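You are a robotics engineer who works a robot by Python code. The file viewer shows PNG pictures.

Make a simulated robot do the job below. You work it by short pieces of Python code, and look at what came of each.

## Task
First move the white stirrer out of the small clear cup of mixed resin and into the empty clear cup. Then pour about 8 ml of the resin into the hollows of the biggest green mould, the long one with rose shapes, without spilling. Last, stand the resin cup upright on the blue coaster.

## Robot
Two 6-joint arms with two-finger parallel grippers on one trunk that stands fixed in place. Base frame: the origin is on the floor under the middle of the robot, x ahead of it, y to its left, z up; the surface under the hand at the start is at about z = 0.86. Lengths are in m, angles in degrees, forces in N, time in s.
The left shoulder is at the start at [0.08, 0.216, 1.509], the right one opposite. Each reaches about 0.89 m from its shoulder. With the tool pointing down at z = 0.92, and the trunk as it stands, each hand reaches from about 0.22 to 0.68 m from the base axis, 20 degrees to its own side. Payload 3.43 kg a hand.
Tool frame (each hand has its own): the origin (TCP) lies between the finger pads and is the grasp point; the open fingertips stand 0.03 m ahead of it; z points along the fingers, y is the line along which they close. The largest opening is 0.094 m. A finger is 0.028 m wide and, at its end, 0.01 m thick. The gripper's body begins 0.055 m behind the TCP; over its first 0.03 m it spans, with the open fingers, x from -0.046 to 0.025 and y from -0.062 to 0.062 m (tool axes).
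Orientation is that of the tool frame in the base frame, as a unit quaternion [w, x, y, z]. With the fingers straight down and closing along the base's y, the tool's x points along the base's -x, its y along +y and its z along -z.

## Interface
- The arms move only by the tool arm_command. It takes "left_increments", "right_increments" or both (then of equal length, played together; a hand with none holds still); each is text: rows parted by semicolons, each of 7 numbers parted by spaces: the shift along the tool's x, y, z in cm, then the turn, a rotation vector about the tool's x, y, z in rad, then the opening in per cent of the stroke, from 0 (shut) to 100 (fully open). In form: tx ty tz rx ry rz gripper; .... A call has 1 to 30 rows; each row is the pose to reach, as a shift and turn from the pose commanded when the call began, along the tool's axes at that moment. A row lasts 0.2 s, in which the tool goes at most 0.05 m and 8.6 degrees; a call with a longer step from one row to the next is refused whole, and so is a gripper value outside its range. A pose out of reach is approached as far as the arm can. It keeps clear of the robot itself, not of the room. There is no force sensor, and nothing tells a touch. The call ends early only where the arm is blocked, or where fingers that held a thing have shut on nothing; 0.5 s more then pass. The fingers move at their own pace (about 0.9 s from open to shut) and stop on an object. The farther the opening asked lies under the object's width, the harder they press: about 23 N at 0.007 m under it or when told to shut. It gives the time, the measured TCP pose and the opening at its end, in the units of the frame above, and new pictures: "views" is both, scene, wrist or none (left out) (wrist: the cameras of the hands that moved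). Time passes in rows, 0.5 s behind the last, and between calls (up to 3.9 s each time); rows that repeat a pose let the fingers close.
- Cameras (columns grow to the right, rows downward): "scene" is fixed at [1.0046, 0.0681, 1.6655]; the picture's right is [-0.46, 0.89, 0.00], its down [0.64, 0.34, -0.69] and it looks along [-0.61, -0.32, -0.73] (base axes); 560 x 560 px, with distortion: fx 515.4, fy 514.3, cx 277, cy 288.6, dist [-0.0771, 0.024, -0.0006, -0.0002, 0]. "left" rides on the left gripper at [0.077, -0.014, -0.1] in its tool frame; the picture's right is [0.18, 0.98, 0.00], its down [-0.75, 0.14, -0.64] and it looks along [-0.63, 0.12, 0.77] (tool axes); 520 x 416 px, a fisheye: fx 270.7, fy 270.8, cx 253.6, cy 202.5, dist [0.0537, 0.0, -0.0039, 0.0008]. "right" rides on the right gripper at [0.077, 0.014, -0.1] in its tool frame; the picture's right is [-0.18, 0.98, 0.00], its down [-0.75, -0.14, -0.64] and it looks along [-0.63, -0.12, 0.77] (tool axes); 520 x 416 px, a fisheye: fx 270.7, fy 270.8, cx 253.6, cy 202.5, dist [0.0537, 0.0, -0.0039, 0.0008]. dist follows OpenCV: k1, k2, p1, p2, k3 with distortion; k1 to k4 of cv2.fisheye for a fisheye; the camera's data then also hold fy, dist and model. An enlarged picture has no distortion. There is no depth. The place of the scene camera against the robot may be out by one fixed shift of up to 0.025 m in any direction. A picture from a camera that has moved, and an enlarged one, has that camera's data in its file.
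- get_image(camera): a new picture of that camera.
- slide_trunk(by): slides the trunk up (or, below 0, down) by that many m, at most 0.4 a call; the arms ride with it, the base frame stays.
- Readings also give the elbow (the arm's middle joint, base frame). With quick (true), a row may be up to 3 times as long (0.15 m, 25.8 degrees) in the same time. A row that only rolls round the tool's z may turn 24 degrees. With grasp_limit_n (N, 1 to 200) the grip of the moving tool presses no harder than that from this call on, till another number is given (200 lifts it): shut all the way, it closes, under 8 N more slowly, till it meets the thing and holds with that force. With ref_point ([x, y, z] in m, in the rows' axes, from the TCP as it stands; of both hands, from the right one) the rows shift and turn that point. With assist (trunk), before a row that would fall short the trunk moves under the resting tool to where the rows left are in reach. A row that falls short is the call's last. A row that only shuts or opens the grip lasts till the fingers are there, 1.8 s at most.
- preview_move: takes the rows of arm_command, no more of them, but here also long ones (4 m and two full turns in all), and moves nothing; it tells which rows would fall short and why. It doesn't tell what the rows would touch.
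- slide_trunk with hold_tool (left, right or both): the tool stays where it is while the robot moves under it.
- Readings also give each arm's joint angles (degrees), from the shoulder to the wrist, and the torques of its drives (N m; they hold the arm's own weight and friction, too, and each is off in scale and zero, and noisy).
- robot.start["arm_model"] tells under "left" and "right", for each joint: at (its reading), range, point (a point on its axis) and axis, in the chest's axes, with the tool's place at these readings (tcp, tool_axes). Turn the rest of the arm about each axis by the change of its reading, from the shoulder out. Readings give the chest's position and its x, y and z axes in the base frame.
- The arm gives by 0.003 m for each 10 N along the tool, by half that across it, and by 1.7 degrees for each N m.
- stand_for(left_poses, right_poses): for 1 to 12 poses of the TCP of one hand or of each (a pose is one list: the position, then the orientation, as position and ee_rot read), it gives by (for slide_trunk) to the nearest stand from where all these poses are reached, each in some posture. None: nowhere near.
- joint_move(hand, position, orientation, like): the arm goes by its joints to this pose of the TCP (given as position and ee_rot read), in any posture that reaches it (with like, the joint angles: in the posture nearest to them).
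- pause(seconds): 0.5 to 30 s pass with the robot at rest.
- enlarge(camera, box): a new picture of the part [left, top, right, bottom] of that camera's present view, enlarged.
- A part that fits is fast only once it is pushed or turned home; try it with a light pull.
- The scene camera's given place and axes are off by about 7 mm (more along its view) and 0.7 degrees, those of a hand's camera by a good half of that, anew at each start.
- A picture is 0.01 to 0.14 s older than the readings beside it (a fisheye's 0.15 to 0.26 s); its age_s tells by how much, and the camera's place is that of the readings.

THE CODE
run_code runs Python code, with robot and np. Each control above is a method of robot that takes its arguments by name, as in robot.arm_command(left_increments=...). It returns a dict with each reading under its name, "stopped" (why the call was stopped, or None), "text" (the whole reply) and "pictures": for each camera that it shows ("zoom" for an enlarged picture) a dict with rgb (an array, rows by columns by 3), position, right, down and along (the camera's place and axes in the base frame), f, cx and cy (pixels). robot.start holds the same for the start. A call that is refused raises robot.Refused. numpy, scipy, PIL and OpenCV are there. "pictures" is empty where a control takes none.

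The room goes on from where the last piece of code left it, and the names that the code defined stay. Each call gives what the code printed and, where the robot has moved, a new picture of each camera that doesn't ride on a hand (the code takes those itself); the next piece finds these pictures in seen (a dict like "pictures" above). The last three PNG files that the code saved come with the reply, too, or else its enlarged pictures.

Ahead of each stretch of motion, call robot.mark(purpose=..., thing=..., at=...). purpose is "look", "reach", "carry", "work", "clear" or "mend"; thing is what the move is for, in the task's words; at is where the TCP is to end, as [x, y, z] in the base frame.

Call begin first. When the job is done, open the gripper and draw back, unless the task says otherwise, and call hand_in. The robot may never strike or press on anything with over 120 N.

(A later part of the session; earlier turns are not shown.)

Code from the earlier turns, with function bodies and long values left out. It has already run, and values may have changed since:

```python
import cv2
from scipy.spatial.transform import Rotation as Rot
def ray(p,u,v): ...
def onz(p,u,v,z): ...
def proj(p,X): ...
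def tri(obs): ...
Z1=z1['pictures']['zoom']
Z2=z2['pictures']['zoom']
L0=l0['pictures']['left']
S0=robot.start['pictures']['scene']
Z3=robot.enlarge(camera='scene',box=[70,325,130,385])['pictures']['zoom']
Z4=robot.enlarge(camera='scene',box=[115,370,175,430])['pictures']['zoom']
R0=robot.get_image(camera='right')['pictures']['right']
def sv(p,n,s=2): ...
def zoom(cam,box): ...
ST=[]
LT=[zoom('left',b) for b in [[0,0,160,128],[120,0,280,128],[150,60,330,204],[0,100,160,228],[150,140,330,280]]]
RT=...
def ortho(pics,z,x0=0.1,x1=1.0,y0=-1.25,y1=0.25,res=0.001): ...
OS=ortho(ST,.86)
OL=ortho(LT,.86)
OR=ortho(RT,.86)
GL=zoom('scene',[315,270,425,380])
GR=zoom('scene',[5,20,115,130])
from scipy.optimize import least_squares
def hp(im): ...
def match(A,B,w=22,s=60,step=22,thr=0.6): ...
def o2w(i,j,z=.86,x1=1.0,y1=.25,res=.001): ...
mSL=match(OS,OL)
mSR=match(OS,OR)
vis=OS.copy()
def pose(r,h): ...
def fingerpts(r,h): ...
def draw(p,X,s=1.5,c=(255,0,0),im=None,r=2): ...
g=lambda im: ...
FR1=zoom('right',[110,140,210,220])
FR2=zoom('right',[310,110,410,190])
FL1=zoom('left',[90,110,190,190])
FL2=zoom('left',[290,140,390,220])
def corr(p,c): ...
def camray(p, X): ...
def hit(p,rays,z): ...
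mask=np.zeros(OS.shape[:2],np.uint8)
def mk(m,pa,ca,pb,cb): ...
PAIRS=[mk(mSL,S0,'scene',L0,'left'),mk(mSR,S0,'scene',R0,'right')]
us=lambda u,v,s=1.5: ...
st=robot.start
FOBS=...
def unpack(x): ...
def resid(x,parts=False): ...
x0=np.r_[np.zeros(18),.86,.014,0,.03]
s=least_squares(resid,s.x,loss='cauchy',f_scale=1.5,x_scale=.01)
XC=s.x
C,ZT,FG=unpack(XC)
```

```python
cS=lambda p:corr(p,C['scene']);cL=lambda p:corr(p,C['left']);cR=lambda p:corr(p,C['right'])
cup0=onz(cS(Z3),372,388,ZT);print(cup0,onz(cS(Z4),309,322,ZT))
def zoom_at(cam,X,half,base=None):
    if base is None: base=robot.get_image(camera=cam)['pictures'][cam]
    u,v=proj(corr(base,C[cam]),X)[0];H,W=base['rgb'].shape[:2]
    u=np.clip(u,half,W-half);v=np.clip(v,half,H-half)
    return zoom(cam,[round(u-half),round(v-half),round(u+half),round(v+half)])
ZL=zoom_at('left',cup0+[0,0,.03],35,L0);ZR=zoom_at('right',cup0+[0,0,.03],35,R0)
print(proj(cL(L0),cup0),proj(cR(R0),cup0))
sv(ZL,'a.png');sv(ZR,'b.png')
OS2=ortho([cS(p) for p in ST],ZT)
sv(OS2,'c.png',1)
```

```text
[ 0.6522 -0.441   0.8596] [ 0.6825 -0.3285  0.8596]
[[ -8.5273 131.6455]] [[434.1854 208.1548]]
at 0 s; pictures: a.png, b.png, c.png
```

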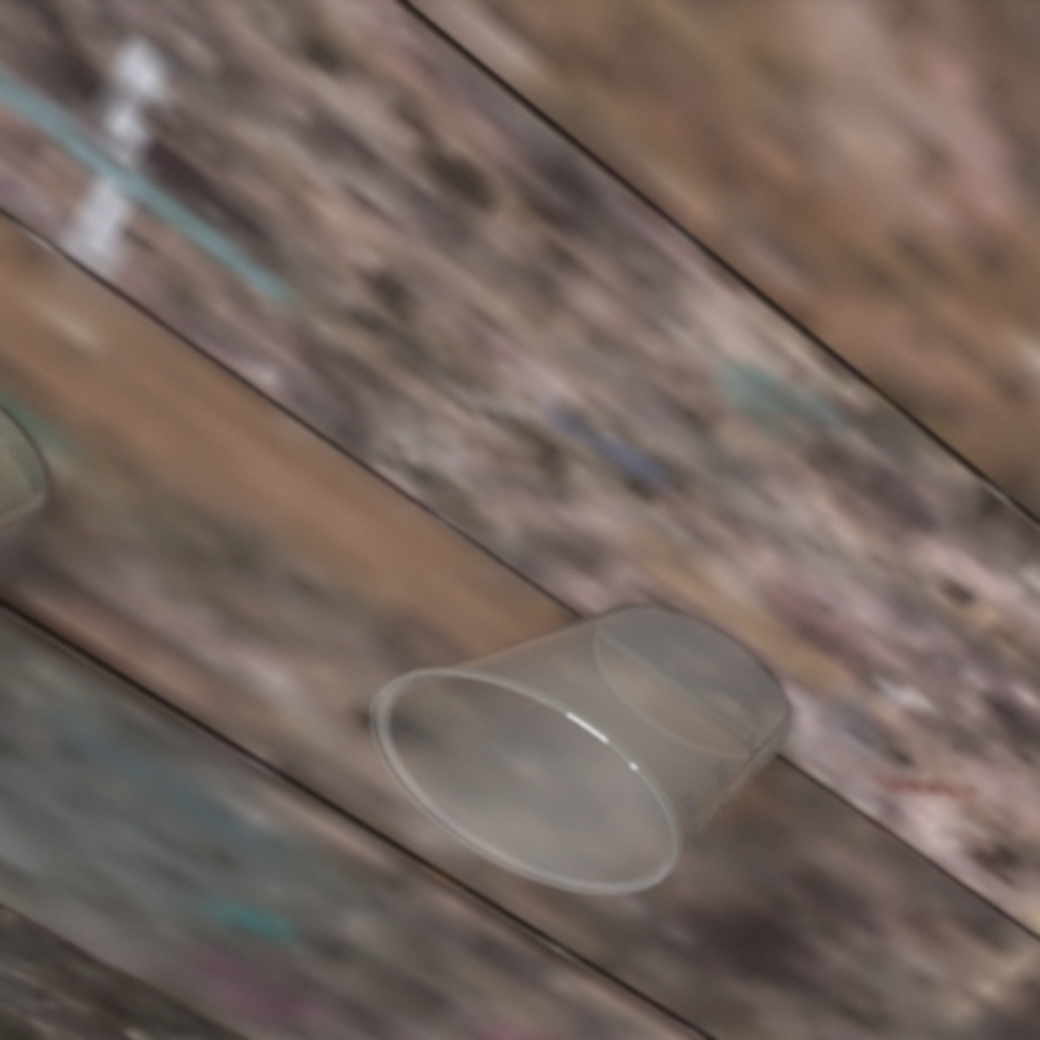

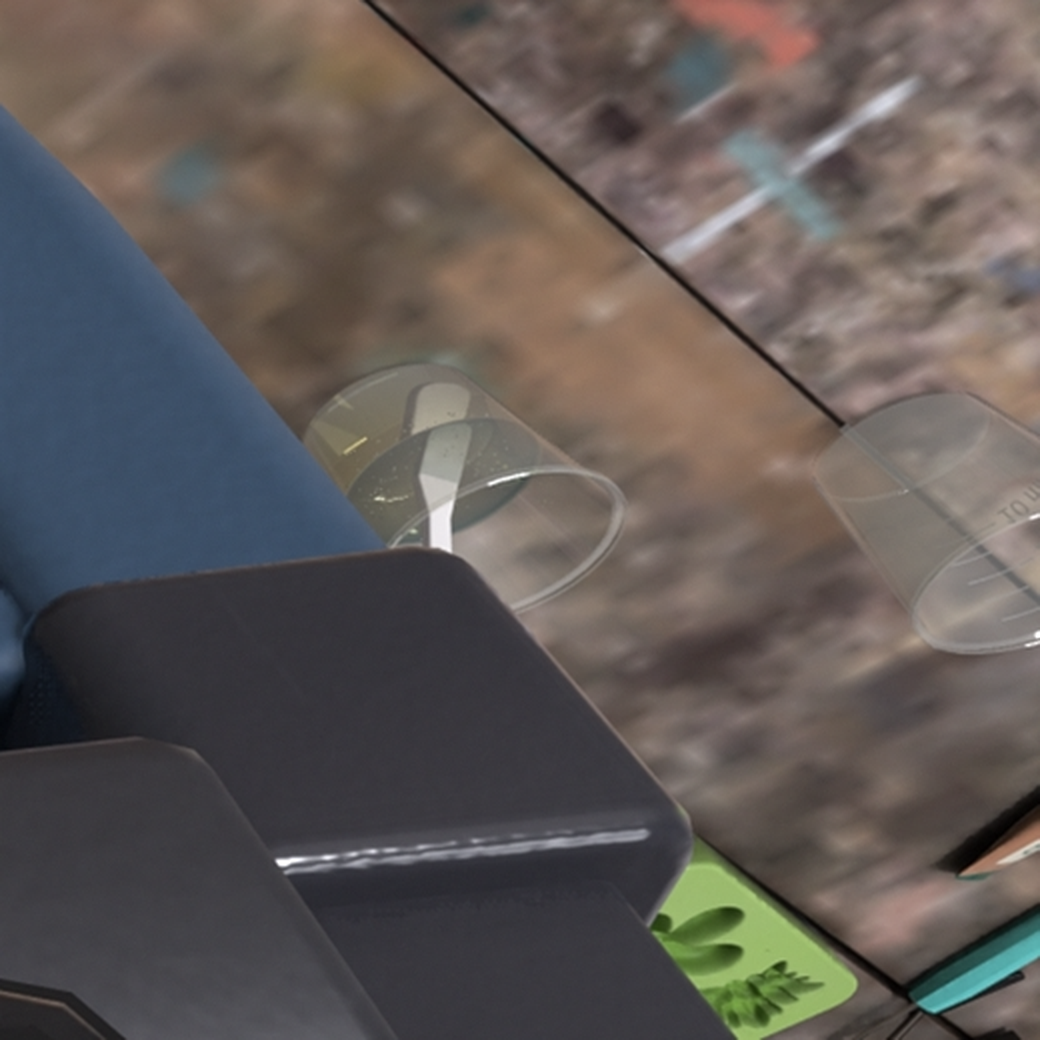

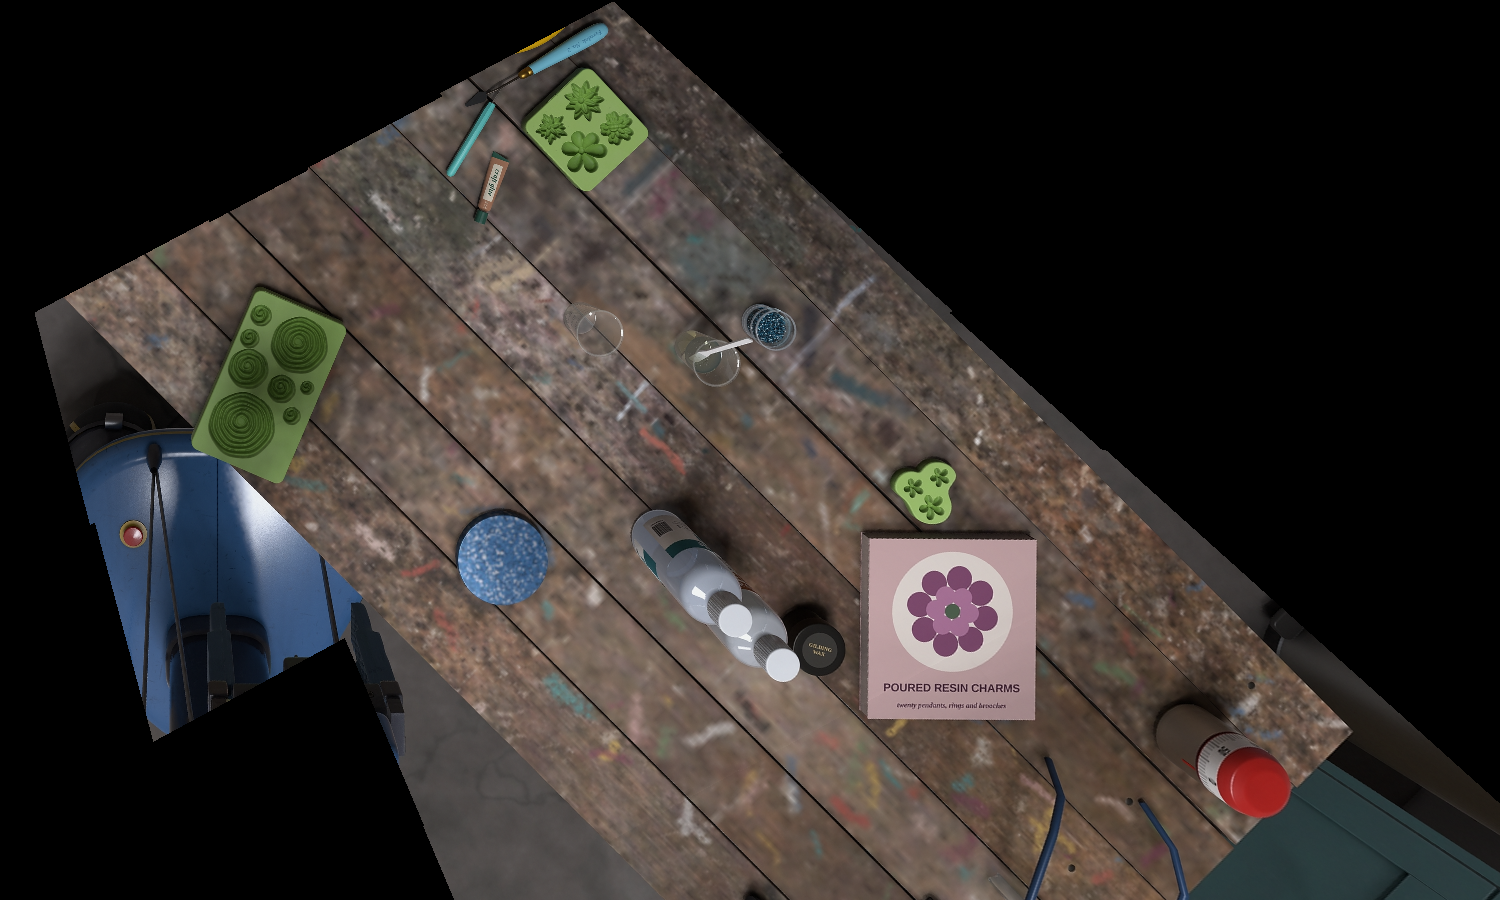

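```python
def fitcirc(obs,x0,fix={}):
    # obs: list of (pic, pts, scale); horizontal circle cx,cy,z,r
    idx=[i for i in range(4) if i not in fix]
    def full(y):
        x=np.array(x0,float);x[idx]=y
        for k,v in fix.items(): x[k]=v
        return x
    def f(y):
        x=full(y)
        return np.array([np.linalg.norm(onz(p,*us(u,v,s),x[2])[:2]-x[:2])-x[3] for p,pts,s in obs for u,v in pts])
    s=least_squares(f,np.array(x0,float)[idx],x_scale=.01);return full(s.x),np.abs(s.fun).max()
eRimS=[(303,465),(330,370),(400,292),(480,248),(570,232),(660,243),(740,290),(785,380),(778,460),(730,545),(650,612),(520,646),(420,630),(340,567)]
eRimL=[(369,715),(385,684),(440,668),(520,685),(600,727),(660,785),(682,840),(665,878),(605,895),(520,875),(440,826),(385,765)]
E,e=fitcirc([(cS(Z4),eRimS,2),(cL(ZL),eRimL,2)],[.68,-.33,.9,.02]);print('empty rim',E,e)
print('empty base',fitcirc([(cS(Z4),[(470,738),(520,778),(595,794),(680,776),(750,718),(784,650)],2)],[.68,-.33,.86,.02],{0:E[0],1:E[1]}))
rRimS=[(421,610),(445,530),(510,457),(600,410),(700,394),(790,412),(860,465),(883,540),(860,625),(800,693),(710,747),(600,767),(500,745),(440,690)]
rRimR=[(390,542),(440,500),(510,470),(560,464),(610,480),(628,512),(610,553),(570,587),(520,611)]
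K,e=fitcirc([(cS(Z3),rRimS,2),(cR(ZR),rRimR,2)],[.65,-.44,.9,.02]);print('resin rim',K,e)
print('resin base',fitcirc([(cS(Z3),[(600,885),(640,915),(700,926),(780,910),(860,852),(897,790)],2)],[.65,-.44,.86,.02],{0:K[0],1:K[1]}))
lqS=[(515,710),(545,640),(600,582),(680,548),(740,539),(810,555),(852,590),(560,803),(660,835),(740,820),(815,778)]
print('liq',fitcirc([(cS(Z3),lqS,2),(cR(ZR),[(348,495),(380,455),(430,427),(480,418),(500,505),(460,528)],2)],[.65,-.44,.88,.02]))
print('liq',fitcirc([(cS(Z3),lqS,2)],[.65,-.44,.88,.02],{0:K[0],1:K[1]}))
print('stirrer at surface',tri([(cS(Z3),*us(703,692,2)),(cR(ZR),*us(440,478,2))]))
print('stirrer neck',tri([(cS(Z3),*us(640,682,2)),(cR(ZR),*us(441,515,2))]))
print('stirrer tip',tri([(cS(Z3),*us(812,690,2)),(cR(ZR),*us(443,384,2))]))
for z in(.895,.9,.905):print(z,onz(cS(Z3),*us(435,648,2),z))
for z in(.91,.915,.92,.925,.93):print(z,onz(cS(Z3),*us(250,618,2),z))
print('mould')
for a,b in [((381,218),(507,236)),((181,315),(407,328)),((315,320),(483,312)),((263,245),(438,280)),((233,418),(454,371)),((348,73),(465,139)),((68,292),(342,338)),((212,472),(455,397))]:
    print(tri([(cS(Z2),*a),(cL(L0),*us(*b,2))]))
ML=zoom('left',[160,60,305,205]);sv(ML,'a.png')
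print('caps',tri([(cS(S0),175,270),(cR(R0),*us(1011,330,2))]),tri([(cS(S0),169,251),(cR(R0),*us(991,294,2))]))
M1=zoom('scene',[265,430,330,495]);M2=zoom('scene',[315,405,380,470]);sv(np.hstack([M1['rgb'],M2['rgb']]),'b.png',1.5)
CO=zoom('scene',[215,290,290,365]);COL=zoom('left',[25,0,105,60]);sv(np.hstack([CO['rgb'][:520],COL['rgb']]),'c.png',1.5)
```

```text
empty rim [ 0.683  -0.3283  0.8993  0.0226] 0.0006688809882960389
empty base (array([ 0.683 , -0.3283,  0.8598,  0.0159]), np.float64(0.00032998834126739957))
resin rim [ 0.6545 -0.4396  0.899   0.0227] 0.0006306687855383228
resin base (array([ 0.6545, -0.4396,  0.8613,  0.0164]), np.float64(0.0003256739368303306))
liq (array([ 0.6542, -0.4396,  0.8796,  0.0178]), np.float64(0.0003733265479920235))
liq (array([ 0.6545, -0.4396,  0.8798,  0.0179]), np.float64(0.00045452336793529516))
stirrer at surface (array([ 0.6542, -0.4392,  0.8788]), [np.float64(2.807208203176243e-06), np.float64(2.8072082034049514e-06)])
stirrer neck (array([ 0.6588, -0.4413,  0.885 ]), [np.float64(0.0002659005815011816), np.float64(0.00026590058150116337)])
stirrer tip (array([ 0.6419, -0.4365,  0.8658]), [np.float64(0.001859267248848484), np.float64(0.0018592672488488096)])
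0.895 [ 0.6697 -0.4556  0.895 ]
0.9 [ 0.6718 -0.4521  0.9   ]
0.905 [ 0.6739 -0.4487  0.905 ]
0.91 [ 0.6818 -0.4636  0.91  ]
0.915 [ 0.6839 -0.46    0.915 ]
0.92 [ 0.6859 -0.4564  0.92  ]
0.925 [ 0.688  -0.4529  0.925 ]
0.93 [ 0.69   -0.4493  0.93  ]
mould
(array([0.5811, 0.0096, 0.8653]), [np.float64(0.0006642434119971051), np.float64(0.0006642434119971204)])
(array([ 0.6613, -0.0475,  0.8665]), [np.float64(0.0006170305432921102), np.float64(0.000617030543292086)])
(array([0.6378, 0.0032, 0.8685]), [np.float64(0.00035899554443158193), np.float64(0.0003589955444316005)])
(array([ 0.6183, -0.0299,  0.8693]), [np.float64(0.0006190193665871066), np.float64(0.0006190193665871196)])
(array([ 0.6909, -0.0097,  0.8691]), [np.float64(0.0005854971427437081), np.float64(0.0005854971427437301)])
(array([ 0.5237, -0.0283,  0.868 ]), [np.float64(0.0015676747282325142), np.float64(0.0015676747282324923)])
(array([ 0.6758, -0.0937,  0.8695]), [np.float64(0.0009886160129879864), np.float64(0.0009886160129880372)])
(array([ 0.7144, -0.0069,  0.8705]), [np.float64(0.0003806754249056159), np.float64(0.0003806754249056002)])
caps (array([ 0.4641, -0.4065,  0.9699]), [np.float64(9.44087439066553e-05), np.float64(9.440874390667462e-05)]) (array([ 0.4264, -0.4474,  0.9706]), [np.float64(0.000312914409560981), np.float64(0.00031291440956079963)])
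at 0 s; pictures: a.png, b.png, c.png
```

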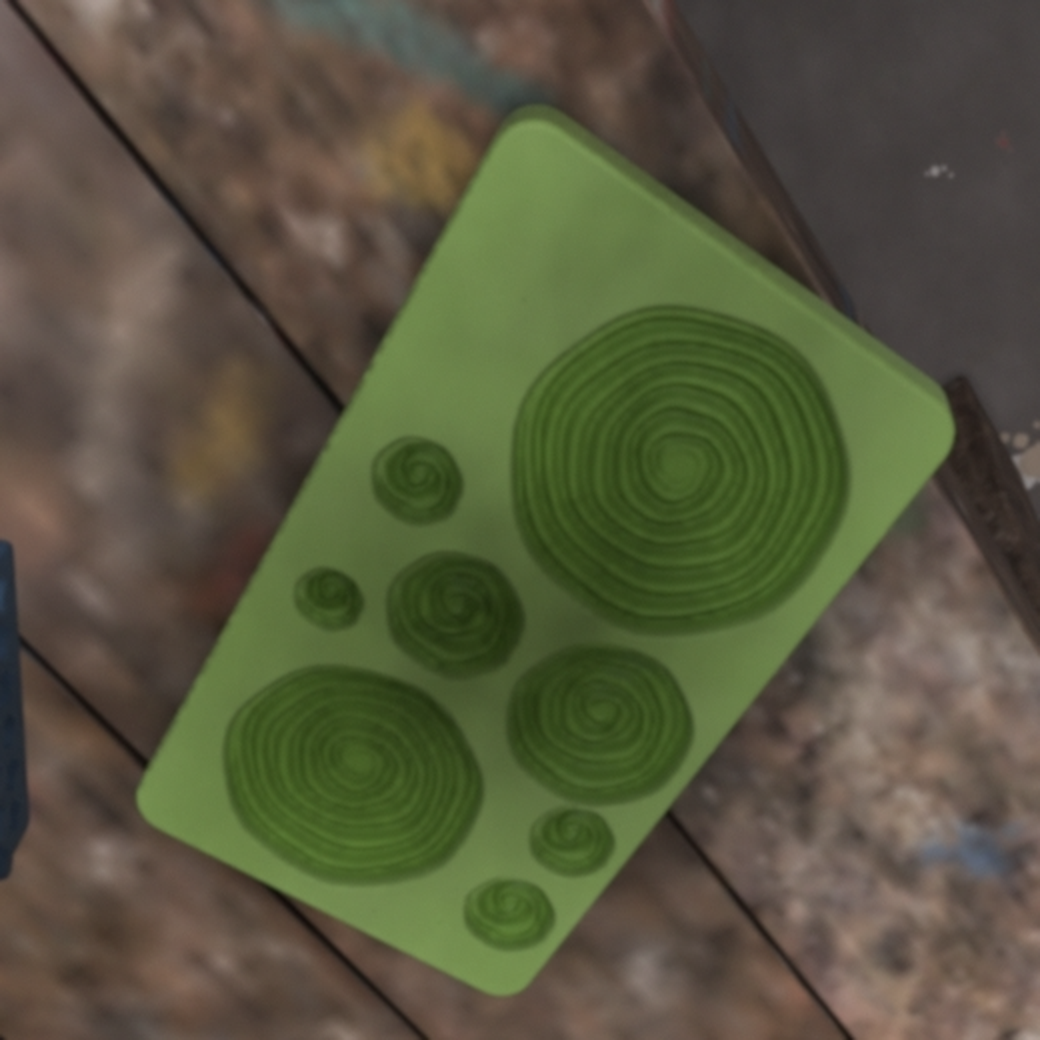

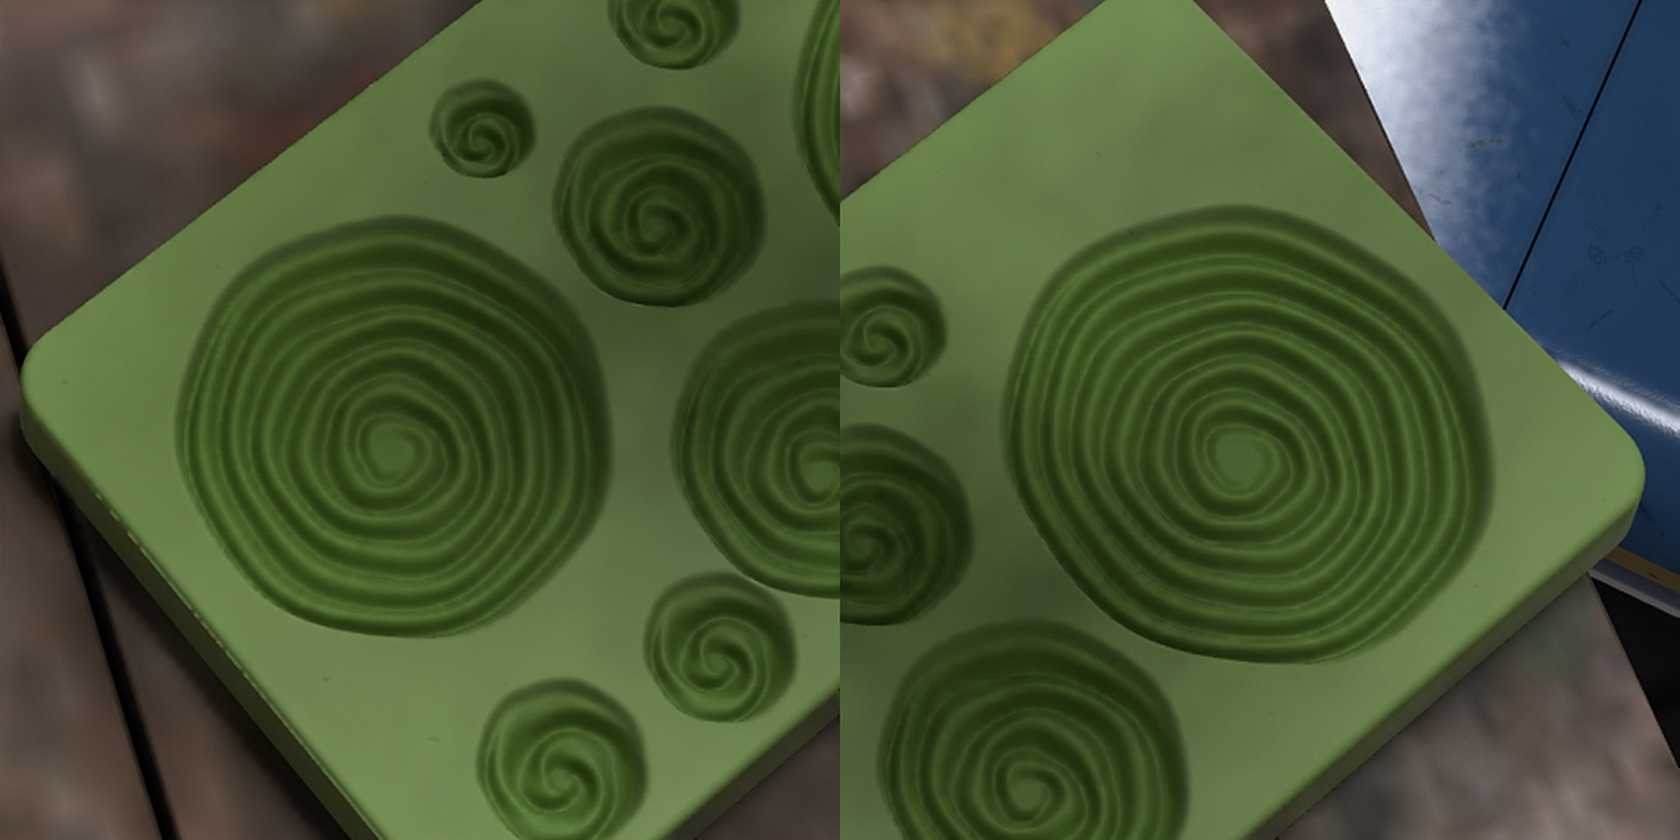

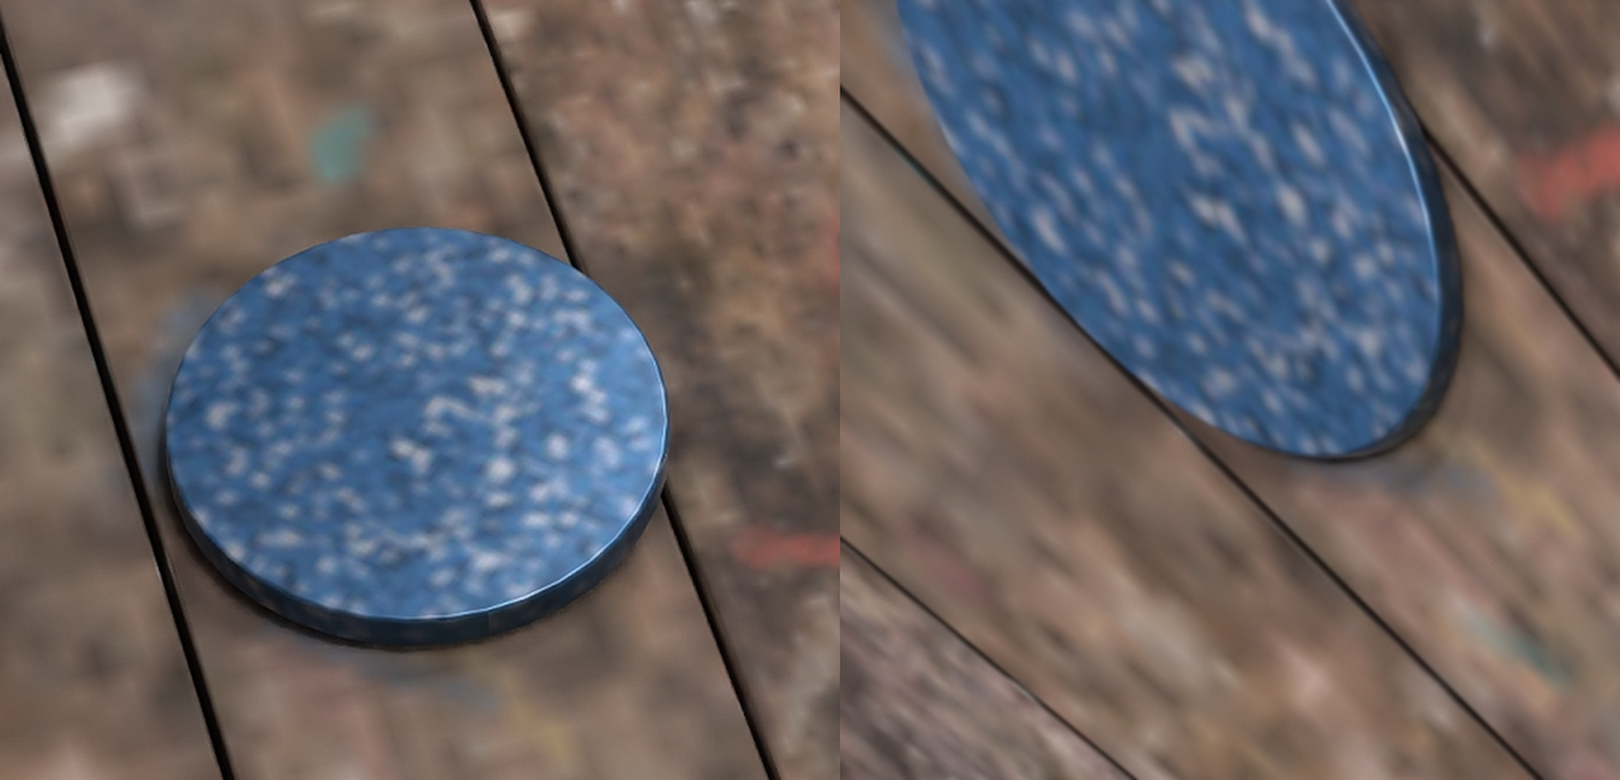

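```python
h1S=[(160,420),(190,300),(290,222),(400,204),(520,245),(610,320),(655,470),(620,580),(500,662),(310,635),(215,540)]
h1L=[(511,470),(530,385),(620,315),(680,305),(780,337),(830,400),(850,480),(820,570),(740,622),(650,633),(570,590),(520,530)]
H1,e=fitcirc([(cS(M2),h1S,1.5),(cL(ML),h1L,2)],[.58,.01,.87,.03]);print(H1,e)
print('bottom',tri([(cS(M2),*us(397,456,1.5)),(cL(ML),*us(679,466,2))]))
h2S=[(174,440),(205,310),(300,234),(400,215),(500,252),(580,320),(613,420),(590,520),(490,625),(400,638),(280,610),(200,520)]
h2L=[(222,765),(245,705),(320,665),(410,688),(462,730),(484,790),(460,850),(370,886),(280,862),(232,810)]
H2,e=fitcirc([(cS(M1),h2S,1.5),(cL(ML),h2L,2)],[.66,-.05,.87,.03]);print(H2,e)
print('bottom',tri([(cS(M1),*us(392,455,1.5)),(cL(ML),*us(358,762,2))]))
for a,b in [((498,467),(452,205)),((400,448),(366,205)),((217,413),(207,235)),((434,407),(342,125))]:
    print(tri([(cS(CO),*us(*a)),(cL(COL),*us(*b))]))
CC,e=fitcirc([(cS(CO),[(166,420),(210,318),(310,246),(430,227),(560,260),(640,335),(667,430),(630,530),(530,597),(400,618),(270,585),(190,510)],1.5),(cL(COL),[(60,30),(160,225),(260,350),(400,440),(500,457),(580,395),(600,280),(560,135),(490,10)],1.5)],[.45,-.25,.867,.045]);print(CC,e)
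print(onz(cS(Z1),115,228,ZT),onz(cS(Z1),104,205,ZT+.02),onz(cS(Z1),104,205,ZT+.025))
```

```text
[0.5808 0.01   0.8716 0.0326] 0.0012682095997108636
bottom (array([0.5812, 0.0096, 0.864 ]), [np.float64(0.00025402516421739213), np.float64(0.0002540251642173656)])
[ 0.6604 -0.0471  0.8717  0.0281] 0.0007720992623482283
bottom (array([ 0.6605, -0.0469,  0.863 ]), [np.float64(0.00014315712369897265), np.float64(0.0001431571236989742)])
(array([ 0.4491, -0.2308,  0.8681]), [np.float64(0.00013569853221628484), np.float64(0.000135698532216292)])
(array([ 0.4523, -0.2489,  0.8662]), [np.float64(6.533305485483799e-05), np.float64(6.533305485470557e-05)])
(array([ 0.4628, -0.2803,  0.869 ]), [np.float64(4.3540207089293515e-05), np.float64(4.3540207089280904e-05)])
(array([ 0.4415, -0.2482,  0.8665]), [np.float64(6.779693001925335e-05), np.float64(6.779693001919844e-05)])
[ 0.4464 -0.2488  0.8685  0.0445] 0.0008576018395112586
[ 0.678  -0.5107  0.8596] [ 0.6783 -0.5101  0.8796] [ 0.6803 -0.5064  0.8846]
at 0 s; pictures: none, as the robot has not moved
```

```python
AM=robot.start['arm_model']
def fk(h,q,chest):
    m=AM[h];R=np.eye(3);t=np.zeros(3);pts=[]
    for i in range(7):
        a=np.array(m['axis'][i],float);p=np.array(m['point'][i])
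        pts.append(R@p+t)
        if np.linalg.norm(a)<.5: continue
        Ri=Rot.from_rotvec(a/np.linalg.norm(a)*np.radians(q[i]-m['at'][i])).as_matrix()
        t=R@(p-Ri@p)+t;R=R@Ri
    return R@np.array(m['tcp'])+t+chest,R@np.array(m['tool_axes']).T,np.array(pts)+chest
def ik(h,P,Rm,chest,q0):
    idx=[0,1,3,4,5,6]
    def f(y):
        q=np.zeros(7);q[idx]=y;p,R,_=fk(h,q,chest)
        return np.r_[(p-P)*5,Rot.from_matrix(R@Rm.T).as_rotvec()]
    y0=np.array(q0,float)[idx];y0[2]=max(y0[2],10)
    s=least_squares(f,y0,bounds=([-400,-400,2,-400,-400,-400],[400]*6))
    q=np.zeros(7);q[idx]=s.x;return q,np.linalg.norm(s.fun)
def ori(head,pitch,top=True):
    h,p=np.radians([head,pitch])
    z=np.array([np.cos(h)*np.cos(p),np.sin(h)*np.cos(p),-np.sin(p)])
    x=np.array([np.cos(h)*np.sin(p),np.sin(h)*np.sin(p),np.cos(p)])*(1 if top else -1)
    return np.c_[x,np.cross(z,x),z]
BOT=[np.array([.4641,-.4065]),np.array([.4264,-.4474])]
def dcyl(X,c,r,z1):
    dr=np.linalg.norm(X[:,:2]-c,axis=1)-r;dz=X[:,2]-z1
    return np.where((dr<0)&(dz<0),np.maximum(dr,dz),np.hypot(np.maximum(dr,0),np.maximum(dz,0)))
def clear(h,q,chest):
    p,R,pts=fk(h,q,chest);t=np.linspace(0,1,20)[:,None]
    X=np.vstack([pts[3]+(pts[5]-pts[3])*t,pts[5]+(p-R[:,2]*.1-pts[5])*t]);rad=np.full(len(X),.047)
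    B=np.array([p+R@[x,y,z] for x in(-.03,0,.025) for y in np.linspace(-.07,.07,7) for z in(-.055,-.08,-.11)]+[p+R@[-.046,0,z] for z in (-.055,-.1)])
    X=np.vstack([X,B,p+R@[.077,.014,-.1]]);rad=np.r_[rad,np.zeros(len(B)),.025]
    return min(min((dcyl(X,b,.028,.945)-rad).min(),(dcyl(X,b,.016,.972)-rad).min()) for b in BOT)
ch0=np.array(st['chest position'])
def rimtcp(rim,Rm,off=np.array([.004,0,.017])): return np.array(rim)-Rm@off
for dz in(-.12,-.15,-.18):
    ch=ch0+[0,0,dz];print('trunk',dz)
    q=np.array(st['right_joint angles'])
    for pit in(80,70,65):
        Rm=ori(-29,pit,False);P=np.array([.683,-.455,.905])-Rm[:,2]*.03
        q1,e=ik('right',P,Rm,ch,q);print(' stir',pit,q1.round(),round(e,4),round(clear('right',q1,ch),3))
    for hd,pit in[(30,35),(45,35),(30,40),(45,40),(20,45),(35,45)]:
        Rm=ori(hd,pit);q2,e=ik('right',rimtcp(K[:3],Rm),Rm,ch,[35,45,0,40,60,-70,100]);print(' cup',hd,pit,q2.round(),round(e,4),round(clear('right',q2,ch),3))
    for hd in(45,70,90):
        for pit in(40,80,115):
            Rm=ori(hd,pit);q3,e=ik('right',rimtcp([.58,.0,.92],Rm),Rm,ch,q2);print(' pour',hd,pit,q3.round(),round(e,4),round(clear('right',q3,ch),3))
    for hd in(10,20,30,40):
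        Rm=ori(hd,40);q3,e=ik('right',rimtcp([.4464,-.2488,.908],Rm),Rm,ch,q2);print(' coast',hd,q3.round(),round(e,4),round(clear('right',q3,ch),3))
```

```text
trunk -0.12
 stir 80 [ 21.  47.   0.  44.  -1. -81.   8.] 0.0 0.108
 stir 70 [ 21.  37.   0.  60.  -3. -77.   9.] 0.0 0.087
 stir 65 [ 20.  33.   0.  65.  -4. -74.   9.] 0.0 0.077
 cup 30 35 [ 37.  29.   0.  55.  54. -68.  99.] 0.0 0.024
 cup 45 35 [ 39.  43.   0.  31.  57. -75.  80.] 0.0 0.058
 cup 30 40 [ 36.  29.   0.  58.  48. -70. 104.] 0.0 0.035
 cup 45 40 [ 37.  41.   0.  37.  51. -77.  86.] 0.0 0.061
 cup 20 45 [ 33.  25.   0.  67.  38. -67. 119.] 0.0 0.037
 cup 35 45 [ 35.  33.   0.  54.  44. -74. 102.] 0.0 0.047
 pour 45 40 [-14.   5.   0.  96.  27. -59. 144.] 0.0 0.225
 pour 45 80 [-22.  26.   0.  81.   4. -98. 158.] 0.0 0.279
 pour 45 115 [ -26.   59.    0.   18.   -8. -100.  162.] 0.0 0.369
 pour 70 40 [ -7.  14.   0.  85.  45. -76. 115.] 0.0 0.188
 pour 70 80 [ -20.   28.    0.   79.    8. -100.  132.] 0.0 0.273
 pour 70 115 [ -30.   48.    0.   39.  -17. -106.  138.] 0.0 0.352
 pour 90 40 [ -5.  24.   0.  70.  50. -89.  96.] 0.0 0.18
 pour 90 80 [ -19.   30.    0.   75.   10. -101.  111.] 0.0 0.272
 pour 90 115 [ -32.   41.    0.   52.  -22. -106.  118.] 0.0 0.341
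 coast 10 [ 18. -24.   0. 121.  26. -54. 145.] 0.0 0.071
 coast 20 [ 24. -21.   0. 119.  37. -63. 129.] 0.0 0.059
 coast 30 [ 29. -17.   0. 117.  43. -73. 118.] 0.0 0.048
 coast 40 [ 32. -13.   0. 113.  47. -83. 110.] 0.0 0.035
trunk -0.15
 stir 80 [ 21.  46.   0.  50.  -1. -87.   8.] 0.0 0.108
 stir 70 [ 21.  38.   0.  65.  -3. -82.   8.] 0.0 0.087
 stir 65 [ 20.  34.   0.  70.  -4. -79.   9.] 0.0 0.077
 cup 30 35 [ 37.  28.   0.  63.  53. -72. 104.] 0.0 0.016
 cup 45 35 [ 39.  39.   0.  43.  56. -80.  87.] 0.0 0.041
 cup 30 40 [ 36.  29.   0.  64.  47. -74. 108.] 0.0 0.026
 cup 45 40 [ 37.  39.   0.  47.  50. -81.  92.] 0.0 0.047
 cup 20 45 [ 33.  25.   0.  73.  37. -71. 123.] 0.0 0.032
 cup 35 45 [ 35.  32.   0.  61.  43. -79. 106.] 0.0 0.041
 pour 45 40 [-14.   6.   0. 101.  26. -64. 147.] 0.0 0.222
 pour 45 80 [ -22.   27.    0.   85.    4. -103.  158.] 0.0 0.27
 pour 45 115 [ -26.   54.    0.   34.   -8. -111.  160.] 0.0 0.339
 pour 70 40 [ -7.  15.   0.  90.  44. -80. 119.] 0.0 0.184
 pour 70 80 [ -20.   29.    0.   82.    8. -104.  132.] 0.0 0.264
 pour 70 115 [ -30.   47.    0.   47.  -17. -112.  136.] 0.0 0.334
 pour 90 40 [ -5.  24.   0.  75.  50. -92. 100.] 0.0 0.175
 pour 90 80 [ -19.   31.    0.   79.   10. -106.  112.] 0.0 0.263
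 pour 90 115 [ -32.   41.    0.   58.  -23. -111.  116.] 0.0 0.329
 coast 10 [ 18. -24.   0. 127.  25. -59. 148.] 0.0 0.071
 coast 20 [ 24. -21.   0. 125.  35. -68. 133.] 0.0 0.059
 coast 30 [ 29. -17.   0. 122.  42. -77. 122.] 0.0 0.048
 coast 40 [ 32. -12.   0. 118.  47. -87. 114.] 0.0 0.035
trunk -0.18
 stir 80 [ 21.  47.   0.  55.  -1. -92.   8.] 0.0 0.102
 stir 70 [ 21.  38.   0.  69.  -3. -87.   8.] 0.0 0.081
 stir 65 [ 20.  35.   0.  74.  -4. -84.   8.] 0.0 0.073
 cup 30 35 [ 37.  28.   0.  68.  51. -75. 109.] 0.0 0.006
 cup 45 35 [ 39.  38.   0.  51.  55. -84.  93.] 0.0 0.026
 cup 30 40 [ 36.  29.   0.  70.  46. -78. 112.] 0.0 0.016
 cup 45 40 [ 37.  38.   0.  54.  50. -85.  96.] 0.0 0.032
 cup 20 45 [ 33.  25.   0.  77.  36. -75. 126.] 0.0 0.022
 cup 35 45 [ 35.  32.   0.  66.  42. -83. 110.] 0.0 0.03
 pour 45 40 [-14.   7.   0. 105.  25. -69. 149.] 0.0 0.219
 pour 45 80 [ -22.   28.    0.   88.    4. -107.  158.] 0.0 0.262
 pour 45 115 [ -26.   52.    0.   42.   -9. -118.  159.] 0.0 0.321
 pour 70 40 [ -7.  15.   0.  94.  43. -83. 122.] 0.0 0.18
 pour 70 80 [ -20.   30.    0.   85.    8. -109.  133.] 0.0 0.256
 pour 70 115 [ -30.   47.    0.   52.  -18. -117.  134.] 0.0 0.322
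 pour 90 40 [ -5.  25.   0.  80.  50. -96. 104.] 0.0 0.17
 pour 90 80 [ -19.   32.    0.   82.   10. -110.  113.] 0.0 0.254
 pour 90 115 [ -32.   42.    0.   62.  -24. -115.  113.] 0.0 0.318
 coast 10 [ 18. -23.   0. 132.  23. -64. 151.] 0.0 0.071
 coast 20 [ 24. -20.   0. 129.  34. -72. 136.] 0.0 0.059
 coast 30 [ 29. -16.   0. 126.  41. -82. 126.] 0.0 0.048
 coast 40 [ 32. -11.   0. 123.  47. -90. 118.] 0.0 0.035
at 0 s; pictures: none, as the robot has not moved
```

```python
from scipy.spatial.transform import Slerp
from scipy.interpolate import PchipInterpolator
CMD={h:[*pose(st,h),100.] for h in('left','right')}
def ease(n):
    t=np.arange(1,n+1)/n;return t*t*(3-2*t)
def lin(h,P,Rm,g,n,start=None):
    P0,R0_,g0=start or CMD[h];rv=Rot.from_matrix(Rm@R0_.T).as_rotvec()
    return [(P0+(np.array(P)-P0)*s,Rot.from_rotvec(rv*s).as_matrix()@R0_,g0+(g-g0)*s) for s in ease(n)]
def rows(h,path):
    P0,R0_,_=CMD[h];out=[]
    for P,Rm,g in path:
        out.append(' '.join('%.5f'%v for v in np.r_[R0_.T@(P-P0)*100,Rot.from_matrix(R0_.T@Rm).as_rotvec(),g]))
    return '; '.join(out)
def steps(h,path):
    pp=[CMD[h]]+list(path)
    return max(np.linalg.norm(a[0]-b[0]) for a,b in zip(pp,pp[1:])),max(np.degrees(Rot.from_matrix(a[1].T@b[1]).magnitude()) for a,b in zip(pp,pp[1:]))
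def prev(**paths):
    for h,p in paths.items(): print(h,len(p),'rows, max step',steps(h,p))
    print(robot.preview_move(**{h+'_increments':rows(h,p) for h,p in paths.items()})['text'])
def report(r,hs=('right',)):
    for h in hs:
        P,Rm=pose(r,h)
        print('t',r['t'],h,P,'err mm',((P-CMD[h][0])*1000).round(1),'deg',np.degrees(Rot.from_matrix(Rm@CMD[h][1].T).as_rotvec()).round(2),'open',r[h+'_opening'],r[h+'_joint angles'],'chest',r['chest position'][2],'stopped',r['stopped'])
def go(kw={},**paths):
    global LAST
    r=robot.arm_command(**{h+'_increments':rows(h,p) for h,p in paths.items()},**kw)
    for h,p in paths.items(): CMD[h]=list(p[-1])
    LAST=r;report(r,paths.keys())
    if r['stopped']: print(r['text'])
    return r
az=np.radians(-29);u=np.array([np.cos(az),np.sin(az),0])
Rs=ori(-29,80,False);tip=np.r_[K[:2],ZT]+u*.030+[0,0,.046];Ps=tip-Rs[:,2]*.03
Ppre=Ps-Rs[:,2]*.045
pr=lin('right',Ppre+[0,0,.12],Rs,32,18)
Rl=ori(-55,62,False);Pl=np.array([.42,.24,1.10])
pl=lin('left',Pl,Rl,100,18)
print(Ps,Ppre,ik('left',Pl,Rl,ch0,st['left_joint angles']))
print('hollow in left tool',Rl.T@(np.array([.58,.01,.88])-(Pl-[0,0,.12])))
prev(right=pr,left=pl)
```

```text
[ 0.6762 -0.4516  0.9352] [ 0.6693 -0.4478  0.9795] (array([  20.0318,   -3.7341,    0.    ,  125.4742,   29.0976, -111.202 ,  -61.7787]), np.float64(1.6469790148346204e-09))
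hollow in left tool [-0.2004 -0.0009  0.2198]
right 18 rows, max step (np.float64(0.041974662465007716), np.float64(2.5518667168212734))
left 18 rows, max step (np.float64(0.022587354949558294), np.float64(5.084506405330724))
every row is in reach
at 0 s; pictures: scene
```

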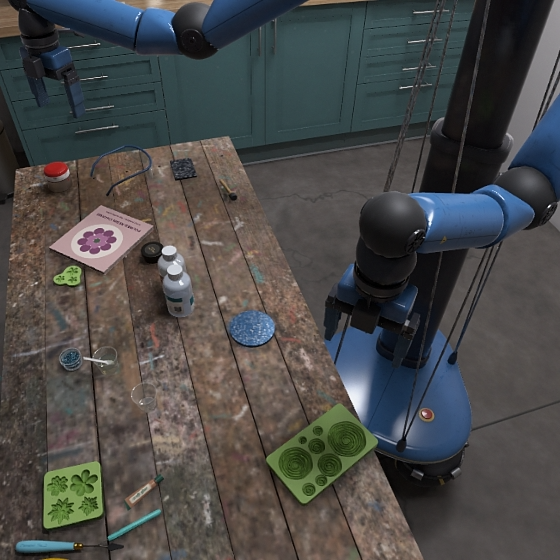

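```python
Rl=ori(-55,56,False);pl=lin('left',Pl,Rl,100,18)
robot.mark(purpose='reach',thing='white stirrer',at=Ps.round(4).tolist())
r=go(right=pr,left=pl)
dz=(ch0[2]-.12)-r['chest position'][2]
r=robot.slide_trunk(by=round(float(dz),4));print(r['text'])
for h in CMD: CMD[h][0]=CMD[h][0]+[0,0,dz]
report(r,['left','right']);LAST=r;rA=r
R1=robot.get_image(camera='right')['pictures']['right'];L1=robot.get_image(camera='left')['pictures']['left']
ZR1=zoom_at('right',[.665,-.445,.895],55,R1)
sv(np.hstack([R1['rgb'],L1['rgb']]),'a.png',1.5);sv(ZR1,'b.png')
ZS1=zoom_at('scene',[.67,-.45,.92],40,S0);sv(draw(cS(ZS1),fingerpts(r,'right'),2),'c.png',1)
```

```text
t 4.2 right [ 0.6709 -0.4495  1.1008] err mm [ 1.6 -1.7  1.3] deg [0.02 0.16 0.06] open 0.029 [21.1, 44.9, 0.0, 56.3, -1.5, -91.3, 7.7] chest 1.5092 stopped None
t 4.2 left [0.4199 0.2382 1.098 ] err mm [-0.1 -1.8 -2. ] deg [-0.3  -0.06  0.01] open 0.0942 [23.3, -5.3, 0.0, 124.7, 35.4, -108.1, -63.6] chest 1.5092 stopped None
t: 6.3
left_position: [0.4192, 0.2402, 0.9781]
left_ee_rot: [0.261, 0.441, 0.848, -0.137]
left_opening: 0.0942
left_joint angles: [23.5, -5.3, 0.0, 124.7, 35.4, -108.2, -63.7]
left_joint torques: [0.44, 6.35, -0.96, 7.15, 0.31, 0.39, -0.04]
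left_elbow: [0.0825, 0.2186, 1.0247]
right_position: [0.6704, -0.4488, 0.9805]
right_ee_rot: [0.083, 0.249, 0.965, -0.022]
right_opening: 0.029
right_joint angles: [21.1, 44.8, 0.0, 56.5, -1.5, -91.5, 7.7]
right_joint torques: [-0.67, 14.53, 0.4, 8.18, -0.2, 0.26, 0.04]
right_elbow: [0.3461, -0.3153, 1.1567]
trunk travel left (down, up): [-0.72, 0.12]
chest position: [-0.0006, 0.0002, 1.388]
chest axes: [[1.0, 0.0, 0.0], [0.0, 1.0, -0.0001], [0.0, 0.0001, 1.0]]
t 6.3 left [0.4192 0.2402 0.9781] err mm [-0.8  0.2 -1.9] deg [-0.3  -0.06  0.01] open 0.0942 [23.5, -5.3, 0.0, 124.7, 35.4, -108.2, -63.7] chest 1.388 stopped None
t 6.3 right [ 0.6704 -0.4488  0.9805] err mm [ 1.1 -1.   1. ] deg [0.02 0.16 0.06] open 0.029 [21.1, 44.8, 0.0, 56.5, -1.5, -91.5, 7.7] chest 1.388 stopped None
at 6 s; pictures: scene, a.png, b.png, c.png
```

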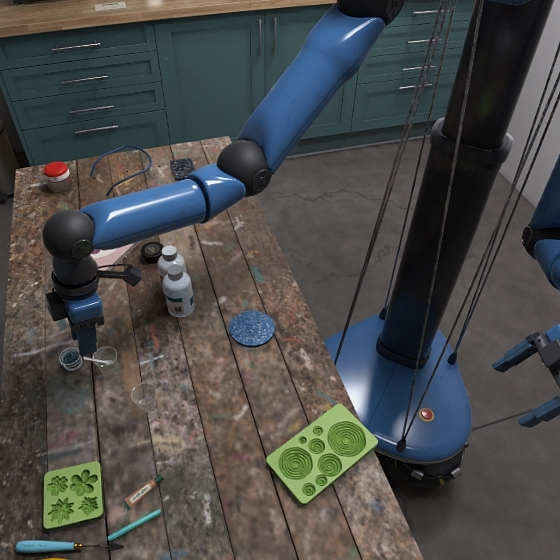

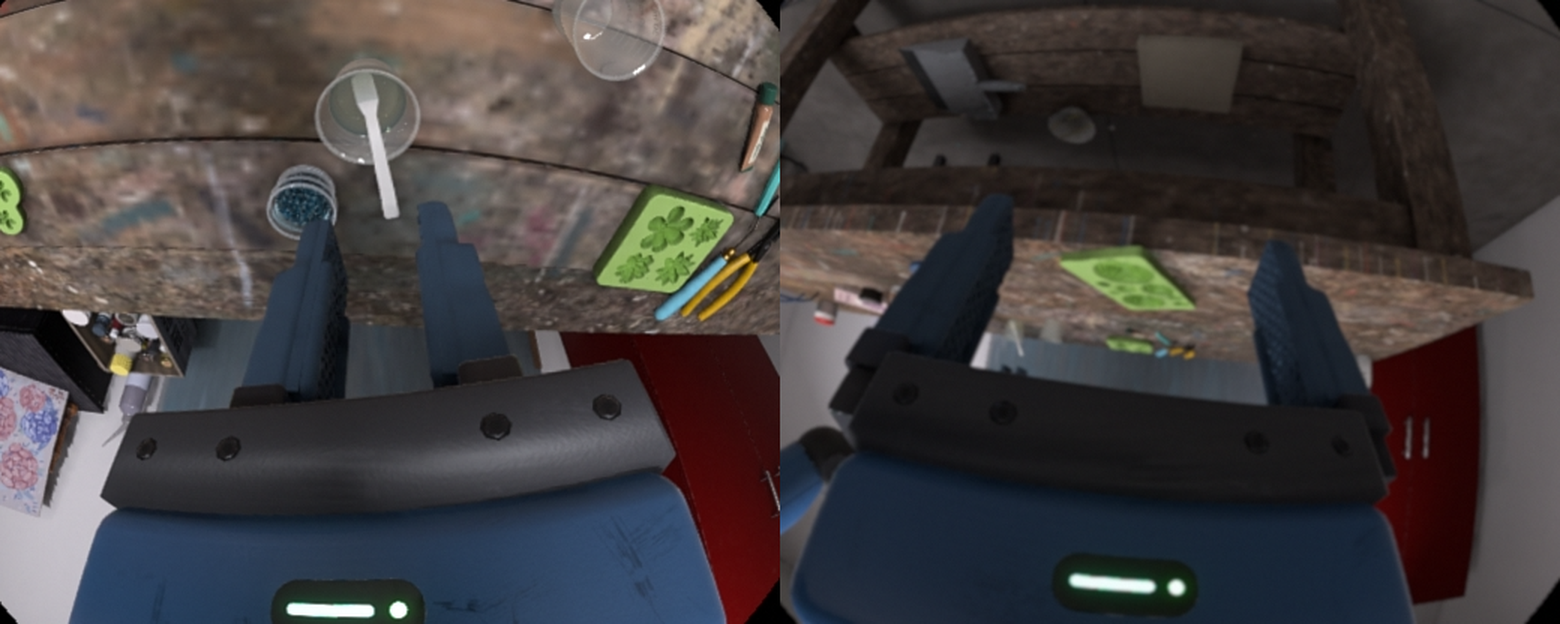

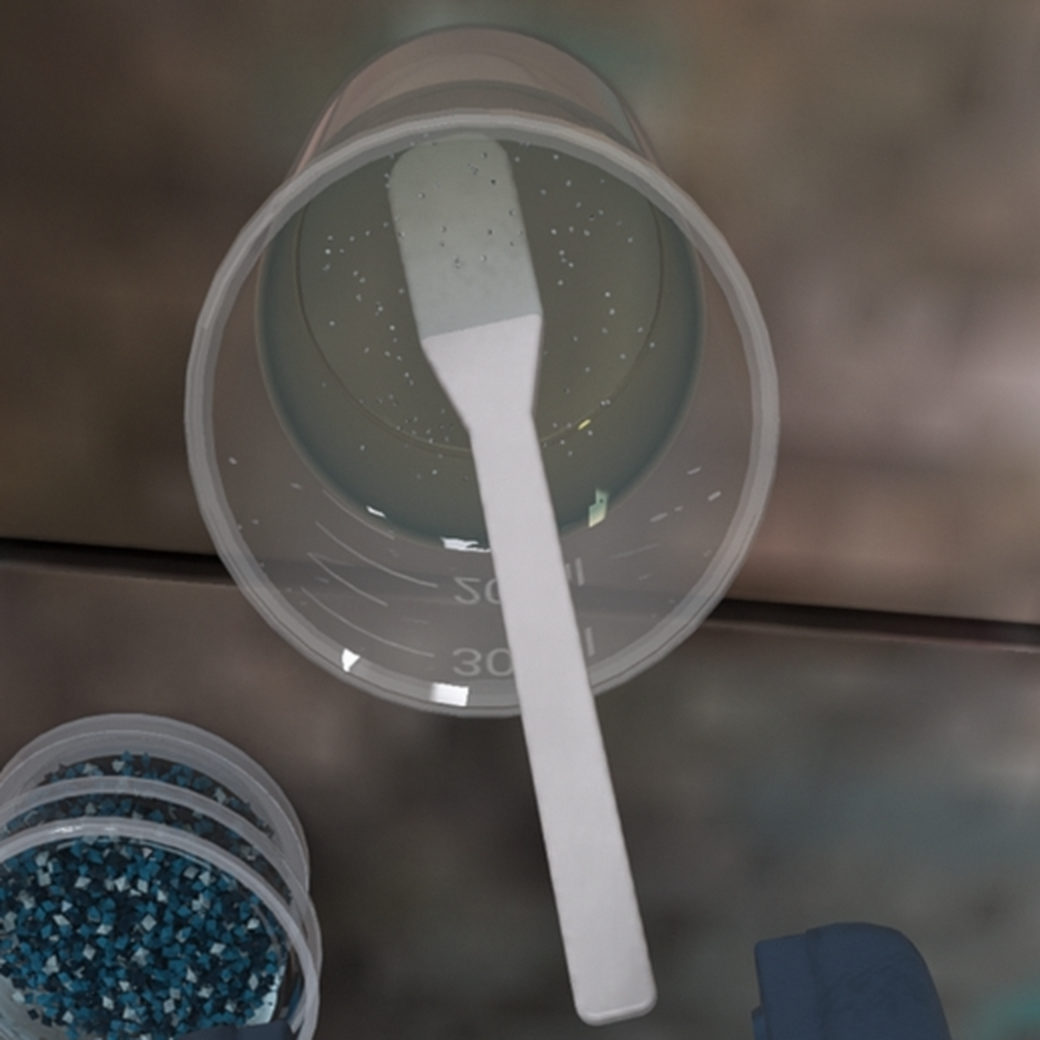

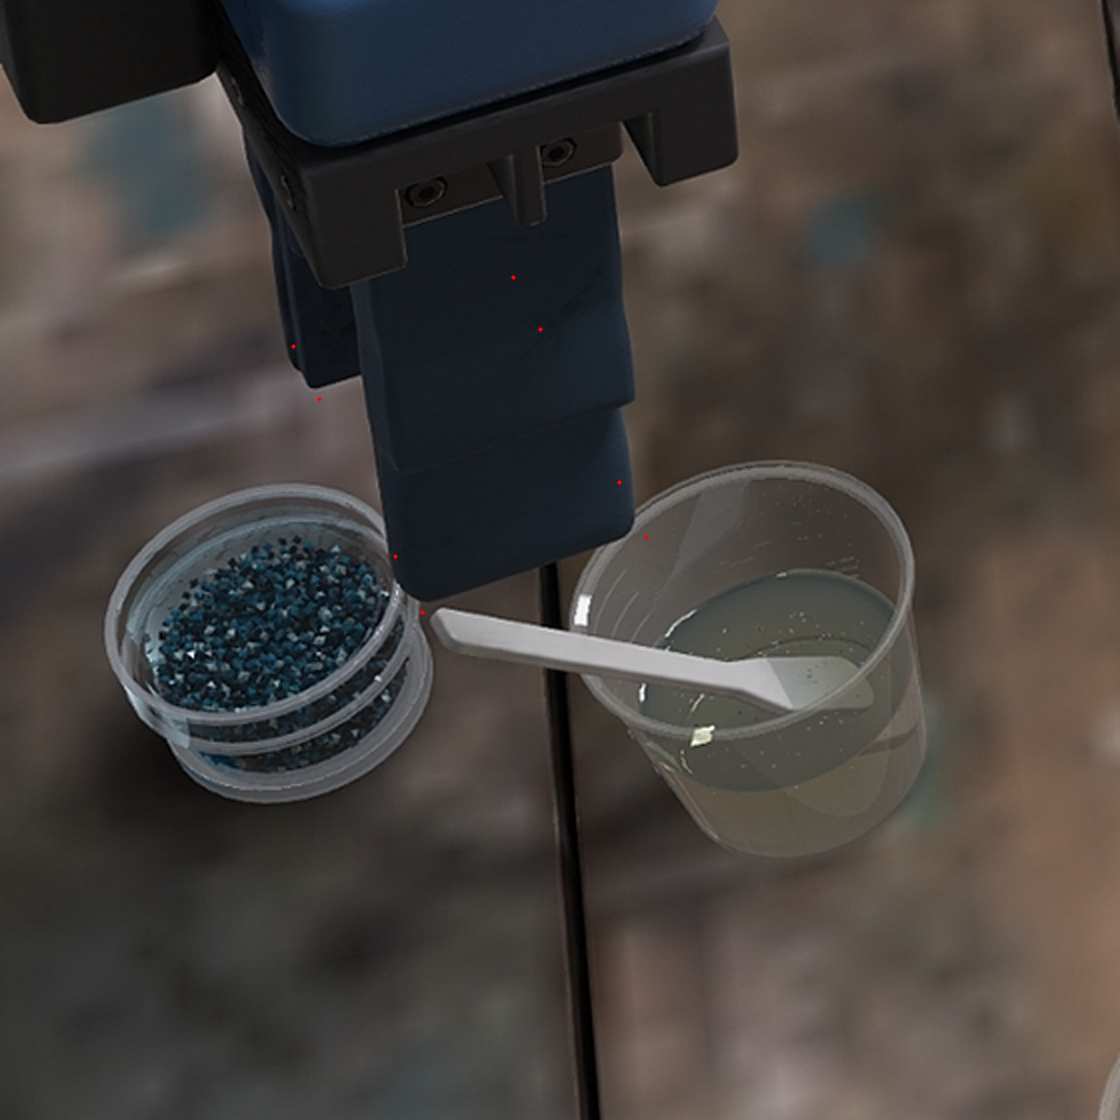

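```python
top,e=tri([(cS(Z3),*us(257,617,2)),(cR(ZR1),*us(616,1007,2))]);print('top',top,e)
neck,e=tri([(cS(Z3),*us(640,680,2)),(cR(ZR1),*us(501,422,2))]);print('neck',neck,e)
d=top-neck;print(np.degrees(np.arctan2(d[1],d[0])),np.degrees(np.arctan2(np.hypot(*d[:2]),d[2])))
rimR1=[(184,415),(212,278),(290,172),(400,117),(490,108),(600,135),(710,218),(770,340),(778,440),(735,580),(650,668),(490,717),(380,699),(280,638),(205,528)]
print('rim',fitcirc([(cS(Z3),rRimS,2),(cR(ZR1),rimR1,2)],K),fitcirc([(cR(ZR1),rimR1,2)],K,{2:ZT+.04}))
print('rim inner',fitcirc([(cR(ZR1),[(213,410),(240,280),(310,190),(480,130),(600,158),(690,228),(750,400),(715,560),(480,685),(300,612),(232,520)],2)],K,{2:ZT+.04}))
print('liq',fitcirc([(cS(Z3),lqS,2),(cR(ZR1),[(257,310),(285,420),(340,490),(470,548),(600,520),(670,440),(705,320)],2)],[.65,-.44,.88,.02]))
P,Rm=pose(rA,'right');print('in tool',Rm.T@(top-P),Rm.T@(neck-P))
for nm,X,uv in(('top',top,(616,1007)),('neck',neck,(501,422))): print(nm,Rm.T@(onz(cR(ZR1),*us(*uv,2),X[2])-P))
ZE1=zoom('right',[355,0,465,80]);sv(ZE1,'a.png')
F1=zoom('right',[195,110,315,230]);sv(draw(cR(F1),fingerpts(rA,'right'),2),'b.png',1)
```

```text
top [ 0.6865 -0.454   0.9225] [np.float64(0.00012252921929246303), np.float64(0.00012252921929250868)]
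neck [ 0.6586 -0.4416  0.8847] [np.float64(0.00018612454723504804), np.float64(0.00018612454723486178)]
-23.856817763735368 38.94992235586666
rim (array([ 0.6542, -0.44  ,  0.8983,  0.0226]), np.float64(0.00036454839882243614)) (array([ 0.6537, -0.4395,  0.8996,  0.0223]), np.float64(0.00021656668739596097))
rim inner (array([ 0.6532, -0.439 ,  0.8996,  0.0202]), np.float64(0.0003488542138097121))
liq (array([ 0.6541, -0.4396,  0.8795,  0.0179]), np.float64(0.0003196931343181775))
in tool [-0.0065  0.0033  0.06  ] [0.03   0.0007 0.092 ]
top [-0.0063  0.0034  0.0599]
neck [0.0301 0.0008 0.092 ]
at 6 s; pictures: a.png, b.png
```

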